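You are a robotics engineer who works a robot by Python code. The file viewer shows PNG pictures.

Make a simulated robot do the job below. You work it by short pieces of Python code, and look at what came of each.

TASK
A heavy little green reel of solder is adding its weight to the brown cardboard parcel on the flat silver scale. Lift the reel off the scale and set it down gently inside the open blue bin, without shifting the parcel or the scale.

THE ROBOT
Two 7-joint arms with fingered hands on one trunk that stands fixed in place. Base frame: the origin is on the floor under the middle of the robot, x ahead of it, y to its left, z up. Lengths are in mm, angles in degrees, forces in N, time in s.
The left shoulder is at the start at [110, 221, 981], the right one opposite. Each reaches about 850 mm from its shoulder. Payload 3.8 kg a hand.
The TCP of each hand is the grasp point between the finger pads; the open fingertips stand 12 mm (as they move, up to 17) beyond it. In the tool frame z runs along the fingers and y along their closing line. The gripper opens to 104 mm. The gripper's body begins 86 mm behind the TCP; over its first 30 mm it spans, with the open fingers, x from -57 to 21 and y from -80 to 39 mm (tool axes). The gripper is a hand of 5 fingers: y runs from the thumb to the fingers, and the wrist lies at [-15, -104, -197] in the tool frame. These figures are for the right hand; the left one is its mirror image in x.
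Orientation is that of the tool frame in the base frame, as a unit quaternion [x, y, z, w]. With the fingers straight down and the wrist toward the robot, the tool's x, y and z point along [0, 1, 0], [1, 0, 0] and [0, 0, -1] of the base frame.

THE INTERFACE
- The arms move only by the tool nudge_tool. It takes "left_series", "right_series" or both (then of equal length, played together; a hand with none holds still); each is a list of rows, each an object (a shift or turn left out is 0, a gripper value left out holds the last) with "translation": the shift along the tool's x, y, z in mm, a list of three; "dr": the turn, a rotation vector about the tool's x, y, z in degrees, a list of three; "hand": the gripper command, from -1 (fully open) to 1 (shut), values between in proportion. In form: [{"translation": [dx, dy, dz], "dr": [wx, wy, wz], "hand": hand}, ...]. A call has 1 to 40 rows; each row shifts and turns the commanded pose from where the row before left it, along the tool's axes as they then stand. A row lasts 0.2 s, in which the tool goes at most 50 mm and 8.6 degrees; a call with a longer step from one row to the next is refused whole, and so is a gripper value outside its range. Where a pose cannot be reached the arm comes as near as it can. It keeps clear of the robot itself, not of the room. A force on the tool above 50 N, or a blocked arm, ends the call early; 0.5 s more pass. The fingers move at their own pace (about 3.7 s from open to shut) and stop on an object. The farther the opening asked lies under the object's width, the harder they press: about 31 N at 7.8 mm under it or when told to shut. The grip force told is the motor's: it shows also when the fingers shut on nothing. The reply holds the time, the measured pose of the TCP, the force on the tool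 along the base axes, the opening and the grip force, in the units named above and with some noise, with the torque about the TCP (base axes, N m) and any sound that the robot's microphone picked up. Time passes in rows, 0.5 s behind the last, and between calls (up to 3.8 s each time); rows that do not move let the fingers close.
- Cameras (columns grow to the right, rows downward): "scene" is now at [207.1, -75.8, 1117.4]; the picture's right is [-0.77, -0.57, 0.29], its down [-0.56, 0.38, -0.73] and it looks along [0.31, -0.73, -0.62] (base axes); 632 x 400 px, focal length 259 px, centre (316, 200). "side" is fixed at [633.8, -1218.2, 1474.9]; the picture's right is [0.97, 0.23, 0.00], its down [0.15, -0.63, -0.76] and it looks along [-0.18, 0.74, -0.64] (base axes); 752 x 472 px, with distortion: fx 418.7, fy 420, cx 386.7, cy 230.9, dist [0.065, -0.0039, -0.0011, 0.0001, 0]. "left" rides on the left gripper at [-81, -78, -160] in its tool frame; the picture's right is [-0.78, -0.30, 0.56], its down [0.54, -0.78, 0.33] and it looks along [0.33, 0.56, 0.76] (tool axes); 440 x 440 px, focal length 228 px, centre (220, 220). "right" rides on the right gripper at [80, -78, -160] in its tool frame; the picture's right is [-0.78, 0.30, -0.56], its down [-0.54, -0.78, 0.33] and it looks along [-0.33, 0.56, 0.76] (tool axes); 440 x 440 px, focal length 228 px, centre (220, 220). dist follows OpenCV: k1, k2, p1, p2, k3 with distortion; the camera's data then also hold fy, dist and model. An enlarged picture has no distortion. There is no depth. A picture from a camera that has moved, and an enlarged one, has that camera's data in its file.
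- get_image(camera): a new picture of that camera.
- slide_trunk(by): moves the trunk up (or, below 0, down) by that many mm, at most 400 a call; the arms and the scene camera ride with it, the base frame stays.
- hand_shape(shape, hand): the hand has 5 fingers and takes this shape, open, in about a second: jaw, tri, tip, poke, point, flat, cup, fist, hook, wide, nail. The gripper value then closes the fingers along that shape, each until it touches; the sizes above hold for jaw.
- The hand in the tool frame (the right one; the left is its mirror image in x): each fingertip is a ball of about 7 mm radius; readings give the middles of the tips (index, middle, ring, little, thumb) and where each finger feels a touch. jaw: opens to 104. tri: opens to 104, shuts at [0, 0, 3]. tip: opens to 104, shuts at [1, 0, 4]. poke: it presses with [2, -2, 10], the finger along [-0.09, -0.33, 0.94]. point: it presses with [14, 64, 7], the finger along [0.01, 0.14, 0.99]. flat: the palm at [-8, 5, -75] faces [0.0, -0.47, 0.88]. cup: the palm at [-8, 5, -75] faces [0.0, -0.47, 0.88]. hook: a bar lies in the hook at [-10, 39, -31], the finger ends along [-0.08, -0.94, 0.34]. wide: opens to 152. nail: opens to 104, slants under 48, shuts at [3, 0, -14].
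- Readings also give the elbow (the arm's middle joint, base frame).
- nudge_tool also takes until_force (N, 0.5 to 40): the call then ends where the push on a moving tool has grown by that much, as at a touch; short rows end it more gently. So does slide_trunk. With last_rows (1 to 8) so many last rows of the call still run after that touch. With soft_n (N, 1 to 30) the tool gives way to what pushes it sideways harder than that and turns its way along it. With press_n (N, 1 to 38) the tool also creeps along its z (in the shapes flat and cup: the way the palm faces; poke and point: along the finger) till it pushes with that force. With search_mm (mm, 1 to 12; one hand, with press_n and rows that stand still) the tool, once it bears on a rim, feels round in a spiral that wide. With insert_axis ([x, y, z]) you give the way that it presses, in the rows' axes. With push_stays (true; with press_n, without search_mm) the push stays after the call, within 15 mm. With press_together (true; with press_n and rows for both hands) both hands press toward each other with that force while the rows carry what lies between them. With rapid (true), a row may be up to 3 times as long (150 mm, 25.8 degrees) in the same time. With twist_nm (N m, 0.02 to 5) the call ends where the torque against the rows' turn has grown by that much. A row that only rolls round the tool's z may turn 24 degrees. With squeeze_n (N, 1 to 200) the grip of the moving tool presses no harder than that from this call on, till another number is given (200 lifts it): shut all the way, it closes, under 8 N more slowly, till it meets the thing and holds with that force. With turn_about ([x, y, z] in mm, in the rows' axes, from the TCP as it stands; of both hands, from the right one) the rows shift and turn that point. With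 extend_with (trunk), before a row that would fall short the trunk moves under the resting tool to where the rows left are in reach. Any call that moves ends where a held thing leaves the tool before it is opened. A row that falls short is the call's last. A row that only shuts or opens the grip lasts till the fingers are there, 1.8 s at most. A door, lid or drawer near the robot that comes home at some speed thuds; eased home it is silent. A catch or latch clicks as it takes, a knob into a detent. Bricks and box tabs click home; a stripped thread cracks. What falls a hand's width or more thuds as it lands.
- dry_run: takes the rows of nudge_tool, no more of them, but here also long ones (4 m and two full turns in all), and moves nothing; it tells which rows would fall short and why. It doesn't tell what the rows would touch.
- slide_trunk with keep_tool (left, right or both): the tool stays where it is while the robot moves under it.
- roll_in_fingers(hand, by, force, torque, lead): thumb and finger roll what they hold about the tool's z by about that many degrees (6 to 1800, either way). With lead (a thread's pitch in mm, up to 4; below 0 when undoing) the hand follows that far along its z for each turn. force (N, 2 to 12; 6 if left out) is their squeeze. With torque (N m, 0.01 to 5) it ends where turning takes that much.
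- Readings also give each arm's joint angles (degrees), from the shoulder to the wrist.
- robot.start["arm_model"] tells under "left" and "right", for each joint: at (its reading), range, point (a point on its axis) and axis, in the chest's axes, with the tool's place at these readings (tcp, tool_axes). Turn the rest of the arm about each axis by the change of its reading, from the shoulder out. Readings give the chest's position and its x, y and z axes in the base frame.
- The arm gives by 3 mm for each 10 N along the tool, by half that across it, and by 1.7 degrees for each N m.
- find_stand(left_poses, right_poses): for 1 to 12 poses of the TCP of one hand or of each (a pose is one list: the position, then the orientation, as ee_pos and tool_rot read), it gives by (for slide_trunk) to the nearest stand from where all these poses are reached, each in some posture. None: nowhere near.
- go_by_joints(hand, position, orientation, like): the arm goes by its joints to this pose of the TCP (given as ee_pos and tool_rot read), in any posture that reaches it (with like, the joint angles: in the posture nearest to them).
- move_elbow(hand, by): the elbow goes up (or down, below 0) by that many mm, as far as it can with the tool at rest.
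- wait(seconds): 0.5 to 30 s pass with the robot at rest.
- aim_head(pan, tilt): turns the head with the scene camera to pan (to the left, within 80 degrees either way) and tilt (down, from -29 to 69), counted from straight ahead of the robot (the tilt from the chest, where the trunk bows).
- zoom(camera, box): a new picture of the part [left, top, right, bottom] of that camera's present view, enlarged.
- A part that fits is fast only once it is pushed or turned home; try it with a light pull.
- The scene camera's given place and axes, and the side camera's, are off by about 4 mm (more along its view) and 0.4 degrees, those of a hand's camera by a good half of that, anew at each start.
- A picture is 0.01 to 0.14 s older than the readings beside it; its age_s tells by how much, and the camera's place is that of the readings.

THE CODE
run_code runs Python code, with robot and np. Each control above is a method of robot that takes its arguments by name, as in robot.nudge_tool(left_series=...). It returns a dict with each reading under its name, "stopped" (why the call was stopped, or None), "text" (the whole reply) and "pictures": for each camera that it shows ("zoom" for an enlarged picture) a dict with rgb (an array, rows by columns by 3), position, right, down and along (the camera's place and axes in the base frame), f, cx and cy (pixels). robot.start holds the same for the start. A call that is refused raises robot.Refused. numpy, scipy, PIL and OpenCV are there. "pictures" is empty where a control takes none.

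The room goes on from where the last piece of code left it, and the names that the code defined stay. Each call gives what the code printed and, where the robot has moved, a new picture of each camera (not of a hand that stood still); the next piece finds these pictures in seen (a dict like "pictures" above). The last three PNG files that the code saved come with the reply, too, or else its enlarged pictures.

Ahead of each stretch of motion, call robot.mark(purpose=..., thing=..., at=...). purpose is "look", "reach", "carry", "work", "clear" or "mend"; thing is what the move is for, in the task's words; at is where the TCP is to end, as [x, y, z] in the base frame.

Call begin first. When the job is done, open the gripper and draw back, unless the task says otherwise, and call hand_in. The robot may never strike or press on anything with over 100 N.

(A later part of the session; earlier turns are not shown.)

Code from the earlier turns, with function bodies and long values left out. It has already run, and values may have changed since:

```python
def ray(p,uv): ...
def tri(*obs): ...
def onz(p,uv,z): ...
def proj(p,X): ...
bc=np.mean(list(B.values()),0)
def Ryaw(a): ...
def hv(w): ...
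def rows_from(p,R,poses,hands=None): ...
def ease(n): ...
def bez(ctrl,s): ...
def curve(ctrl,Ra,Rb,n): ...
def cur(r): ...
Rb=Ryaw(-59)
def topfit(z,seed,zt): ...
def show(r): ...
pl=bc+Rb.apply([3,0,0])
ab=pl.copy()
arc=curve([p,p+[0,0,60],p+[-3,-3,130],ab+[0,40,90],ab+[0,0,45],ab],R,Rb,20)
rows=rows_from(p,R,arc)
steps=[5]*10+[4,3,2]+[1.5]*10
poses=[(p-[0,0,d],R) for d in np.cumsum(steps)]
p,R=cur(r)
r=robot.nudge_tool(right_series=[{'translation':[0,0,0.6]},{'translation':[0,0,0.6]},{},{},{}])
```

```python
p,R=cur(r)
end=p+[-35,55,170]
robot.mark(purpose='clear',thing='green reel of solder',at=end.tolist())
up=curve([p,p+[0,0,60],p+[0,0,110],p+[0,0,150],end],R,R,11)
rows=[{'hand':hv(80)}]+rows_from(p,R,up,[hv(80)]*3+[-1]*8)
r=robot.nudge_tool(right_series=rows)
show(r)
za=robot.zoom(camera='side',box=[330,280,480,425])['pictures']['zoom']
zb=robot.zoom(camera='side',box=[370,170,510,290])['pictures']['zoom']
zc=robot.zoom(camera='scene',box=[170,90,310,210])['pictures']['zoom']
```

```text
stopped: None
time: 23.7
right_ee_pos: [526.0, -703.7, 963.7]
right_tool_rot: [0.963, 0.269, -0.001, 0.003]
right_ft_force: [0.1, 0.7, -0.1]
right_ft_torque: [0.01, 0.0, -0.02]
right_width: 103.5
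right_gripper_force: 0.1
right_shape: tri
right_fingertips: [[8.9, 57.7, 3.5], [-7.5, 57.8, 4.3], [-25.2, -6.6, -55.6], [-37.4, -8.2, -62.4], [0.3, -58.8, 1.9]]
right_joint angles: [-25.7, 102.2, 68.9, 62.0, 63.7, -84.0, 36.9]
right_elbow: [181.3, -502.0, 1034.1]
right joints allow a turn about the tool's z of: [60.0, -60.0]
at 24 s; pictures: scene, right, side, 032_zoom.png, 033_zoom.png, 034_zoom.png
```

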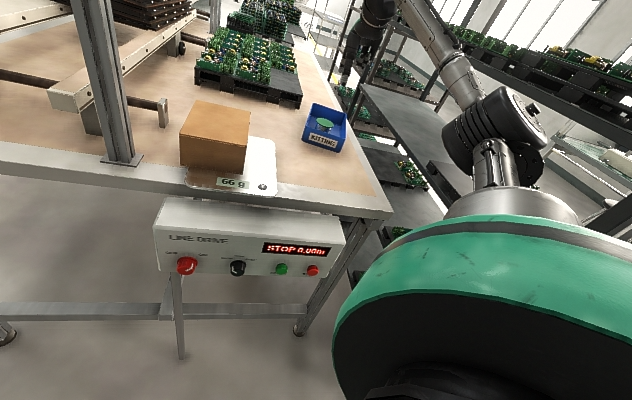

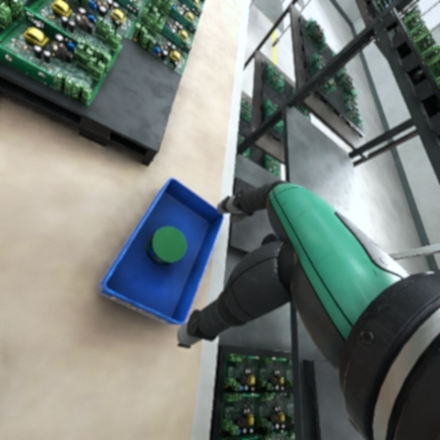

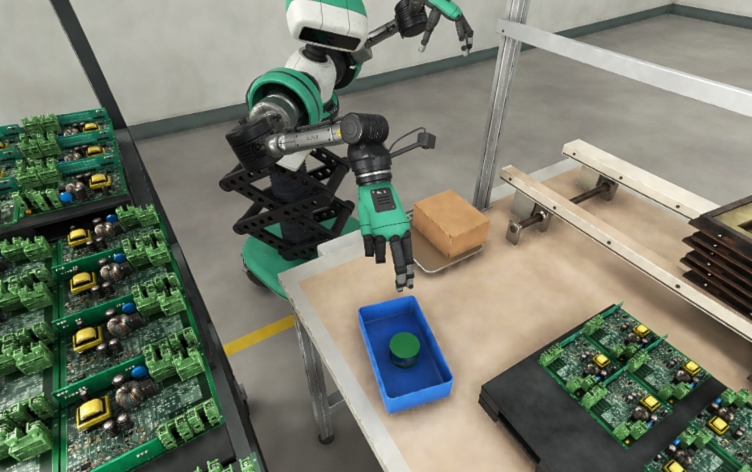

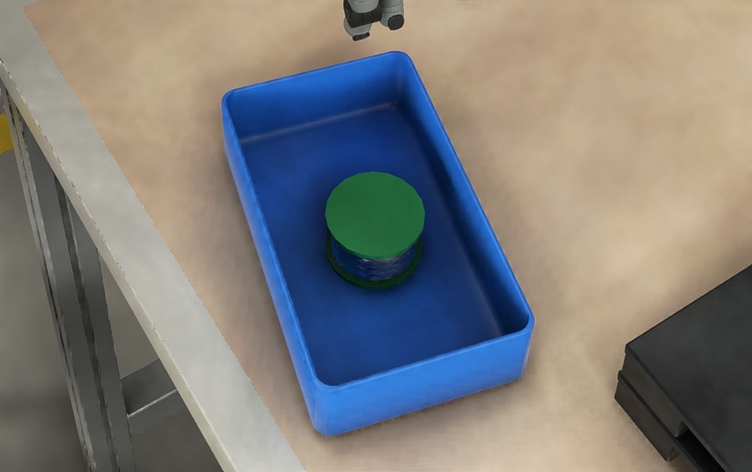

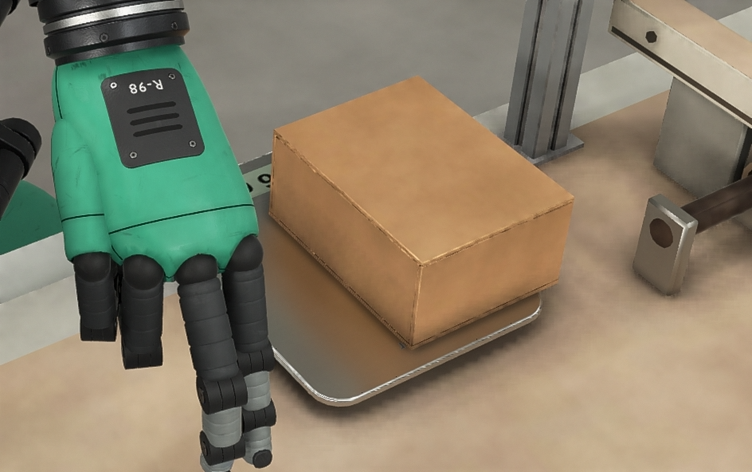

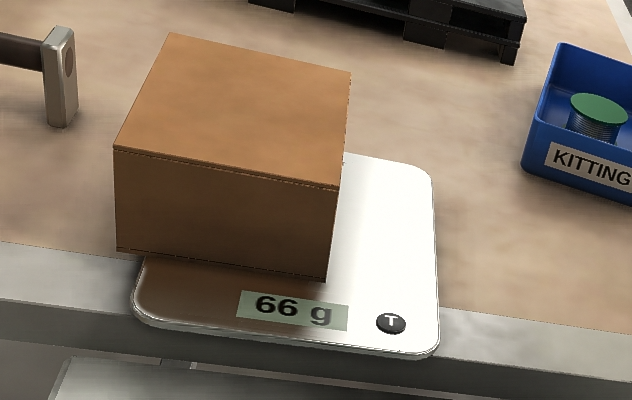

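Request:
hand_in()

```text
Handed in.
```

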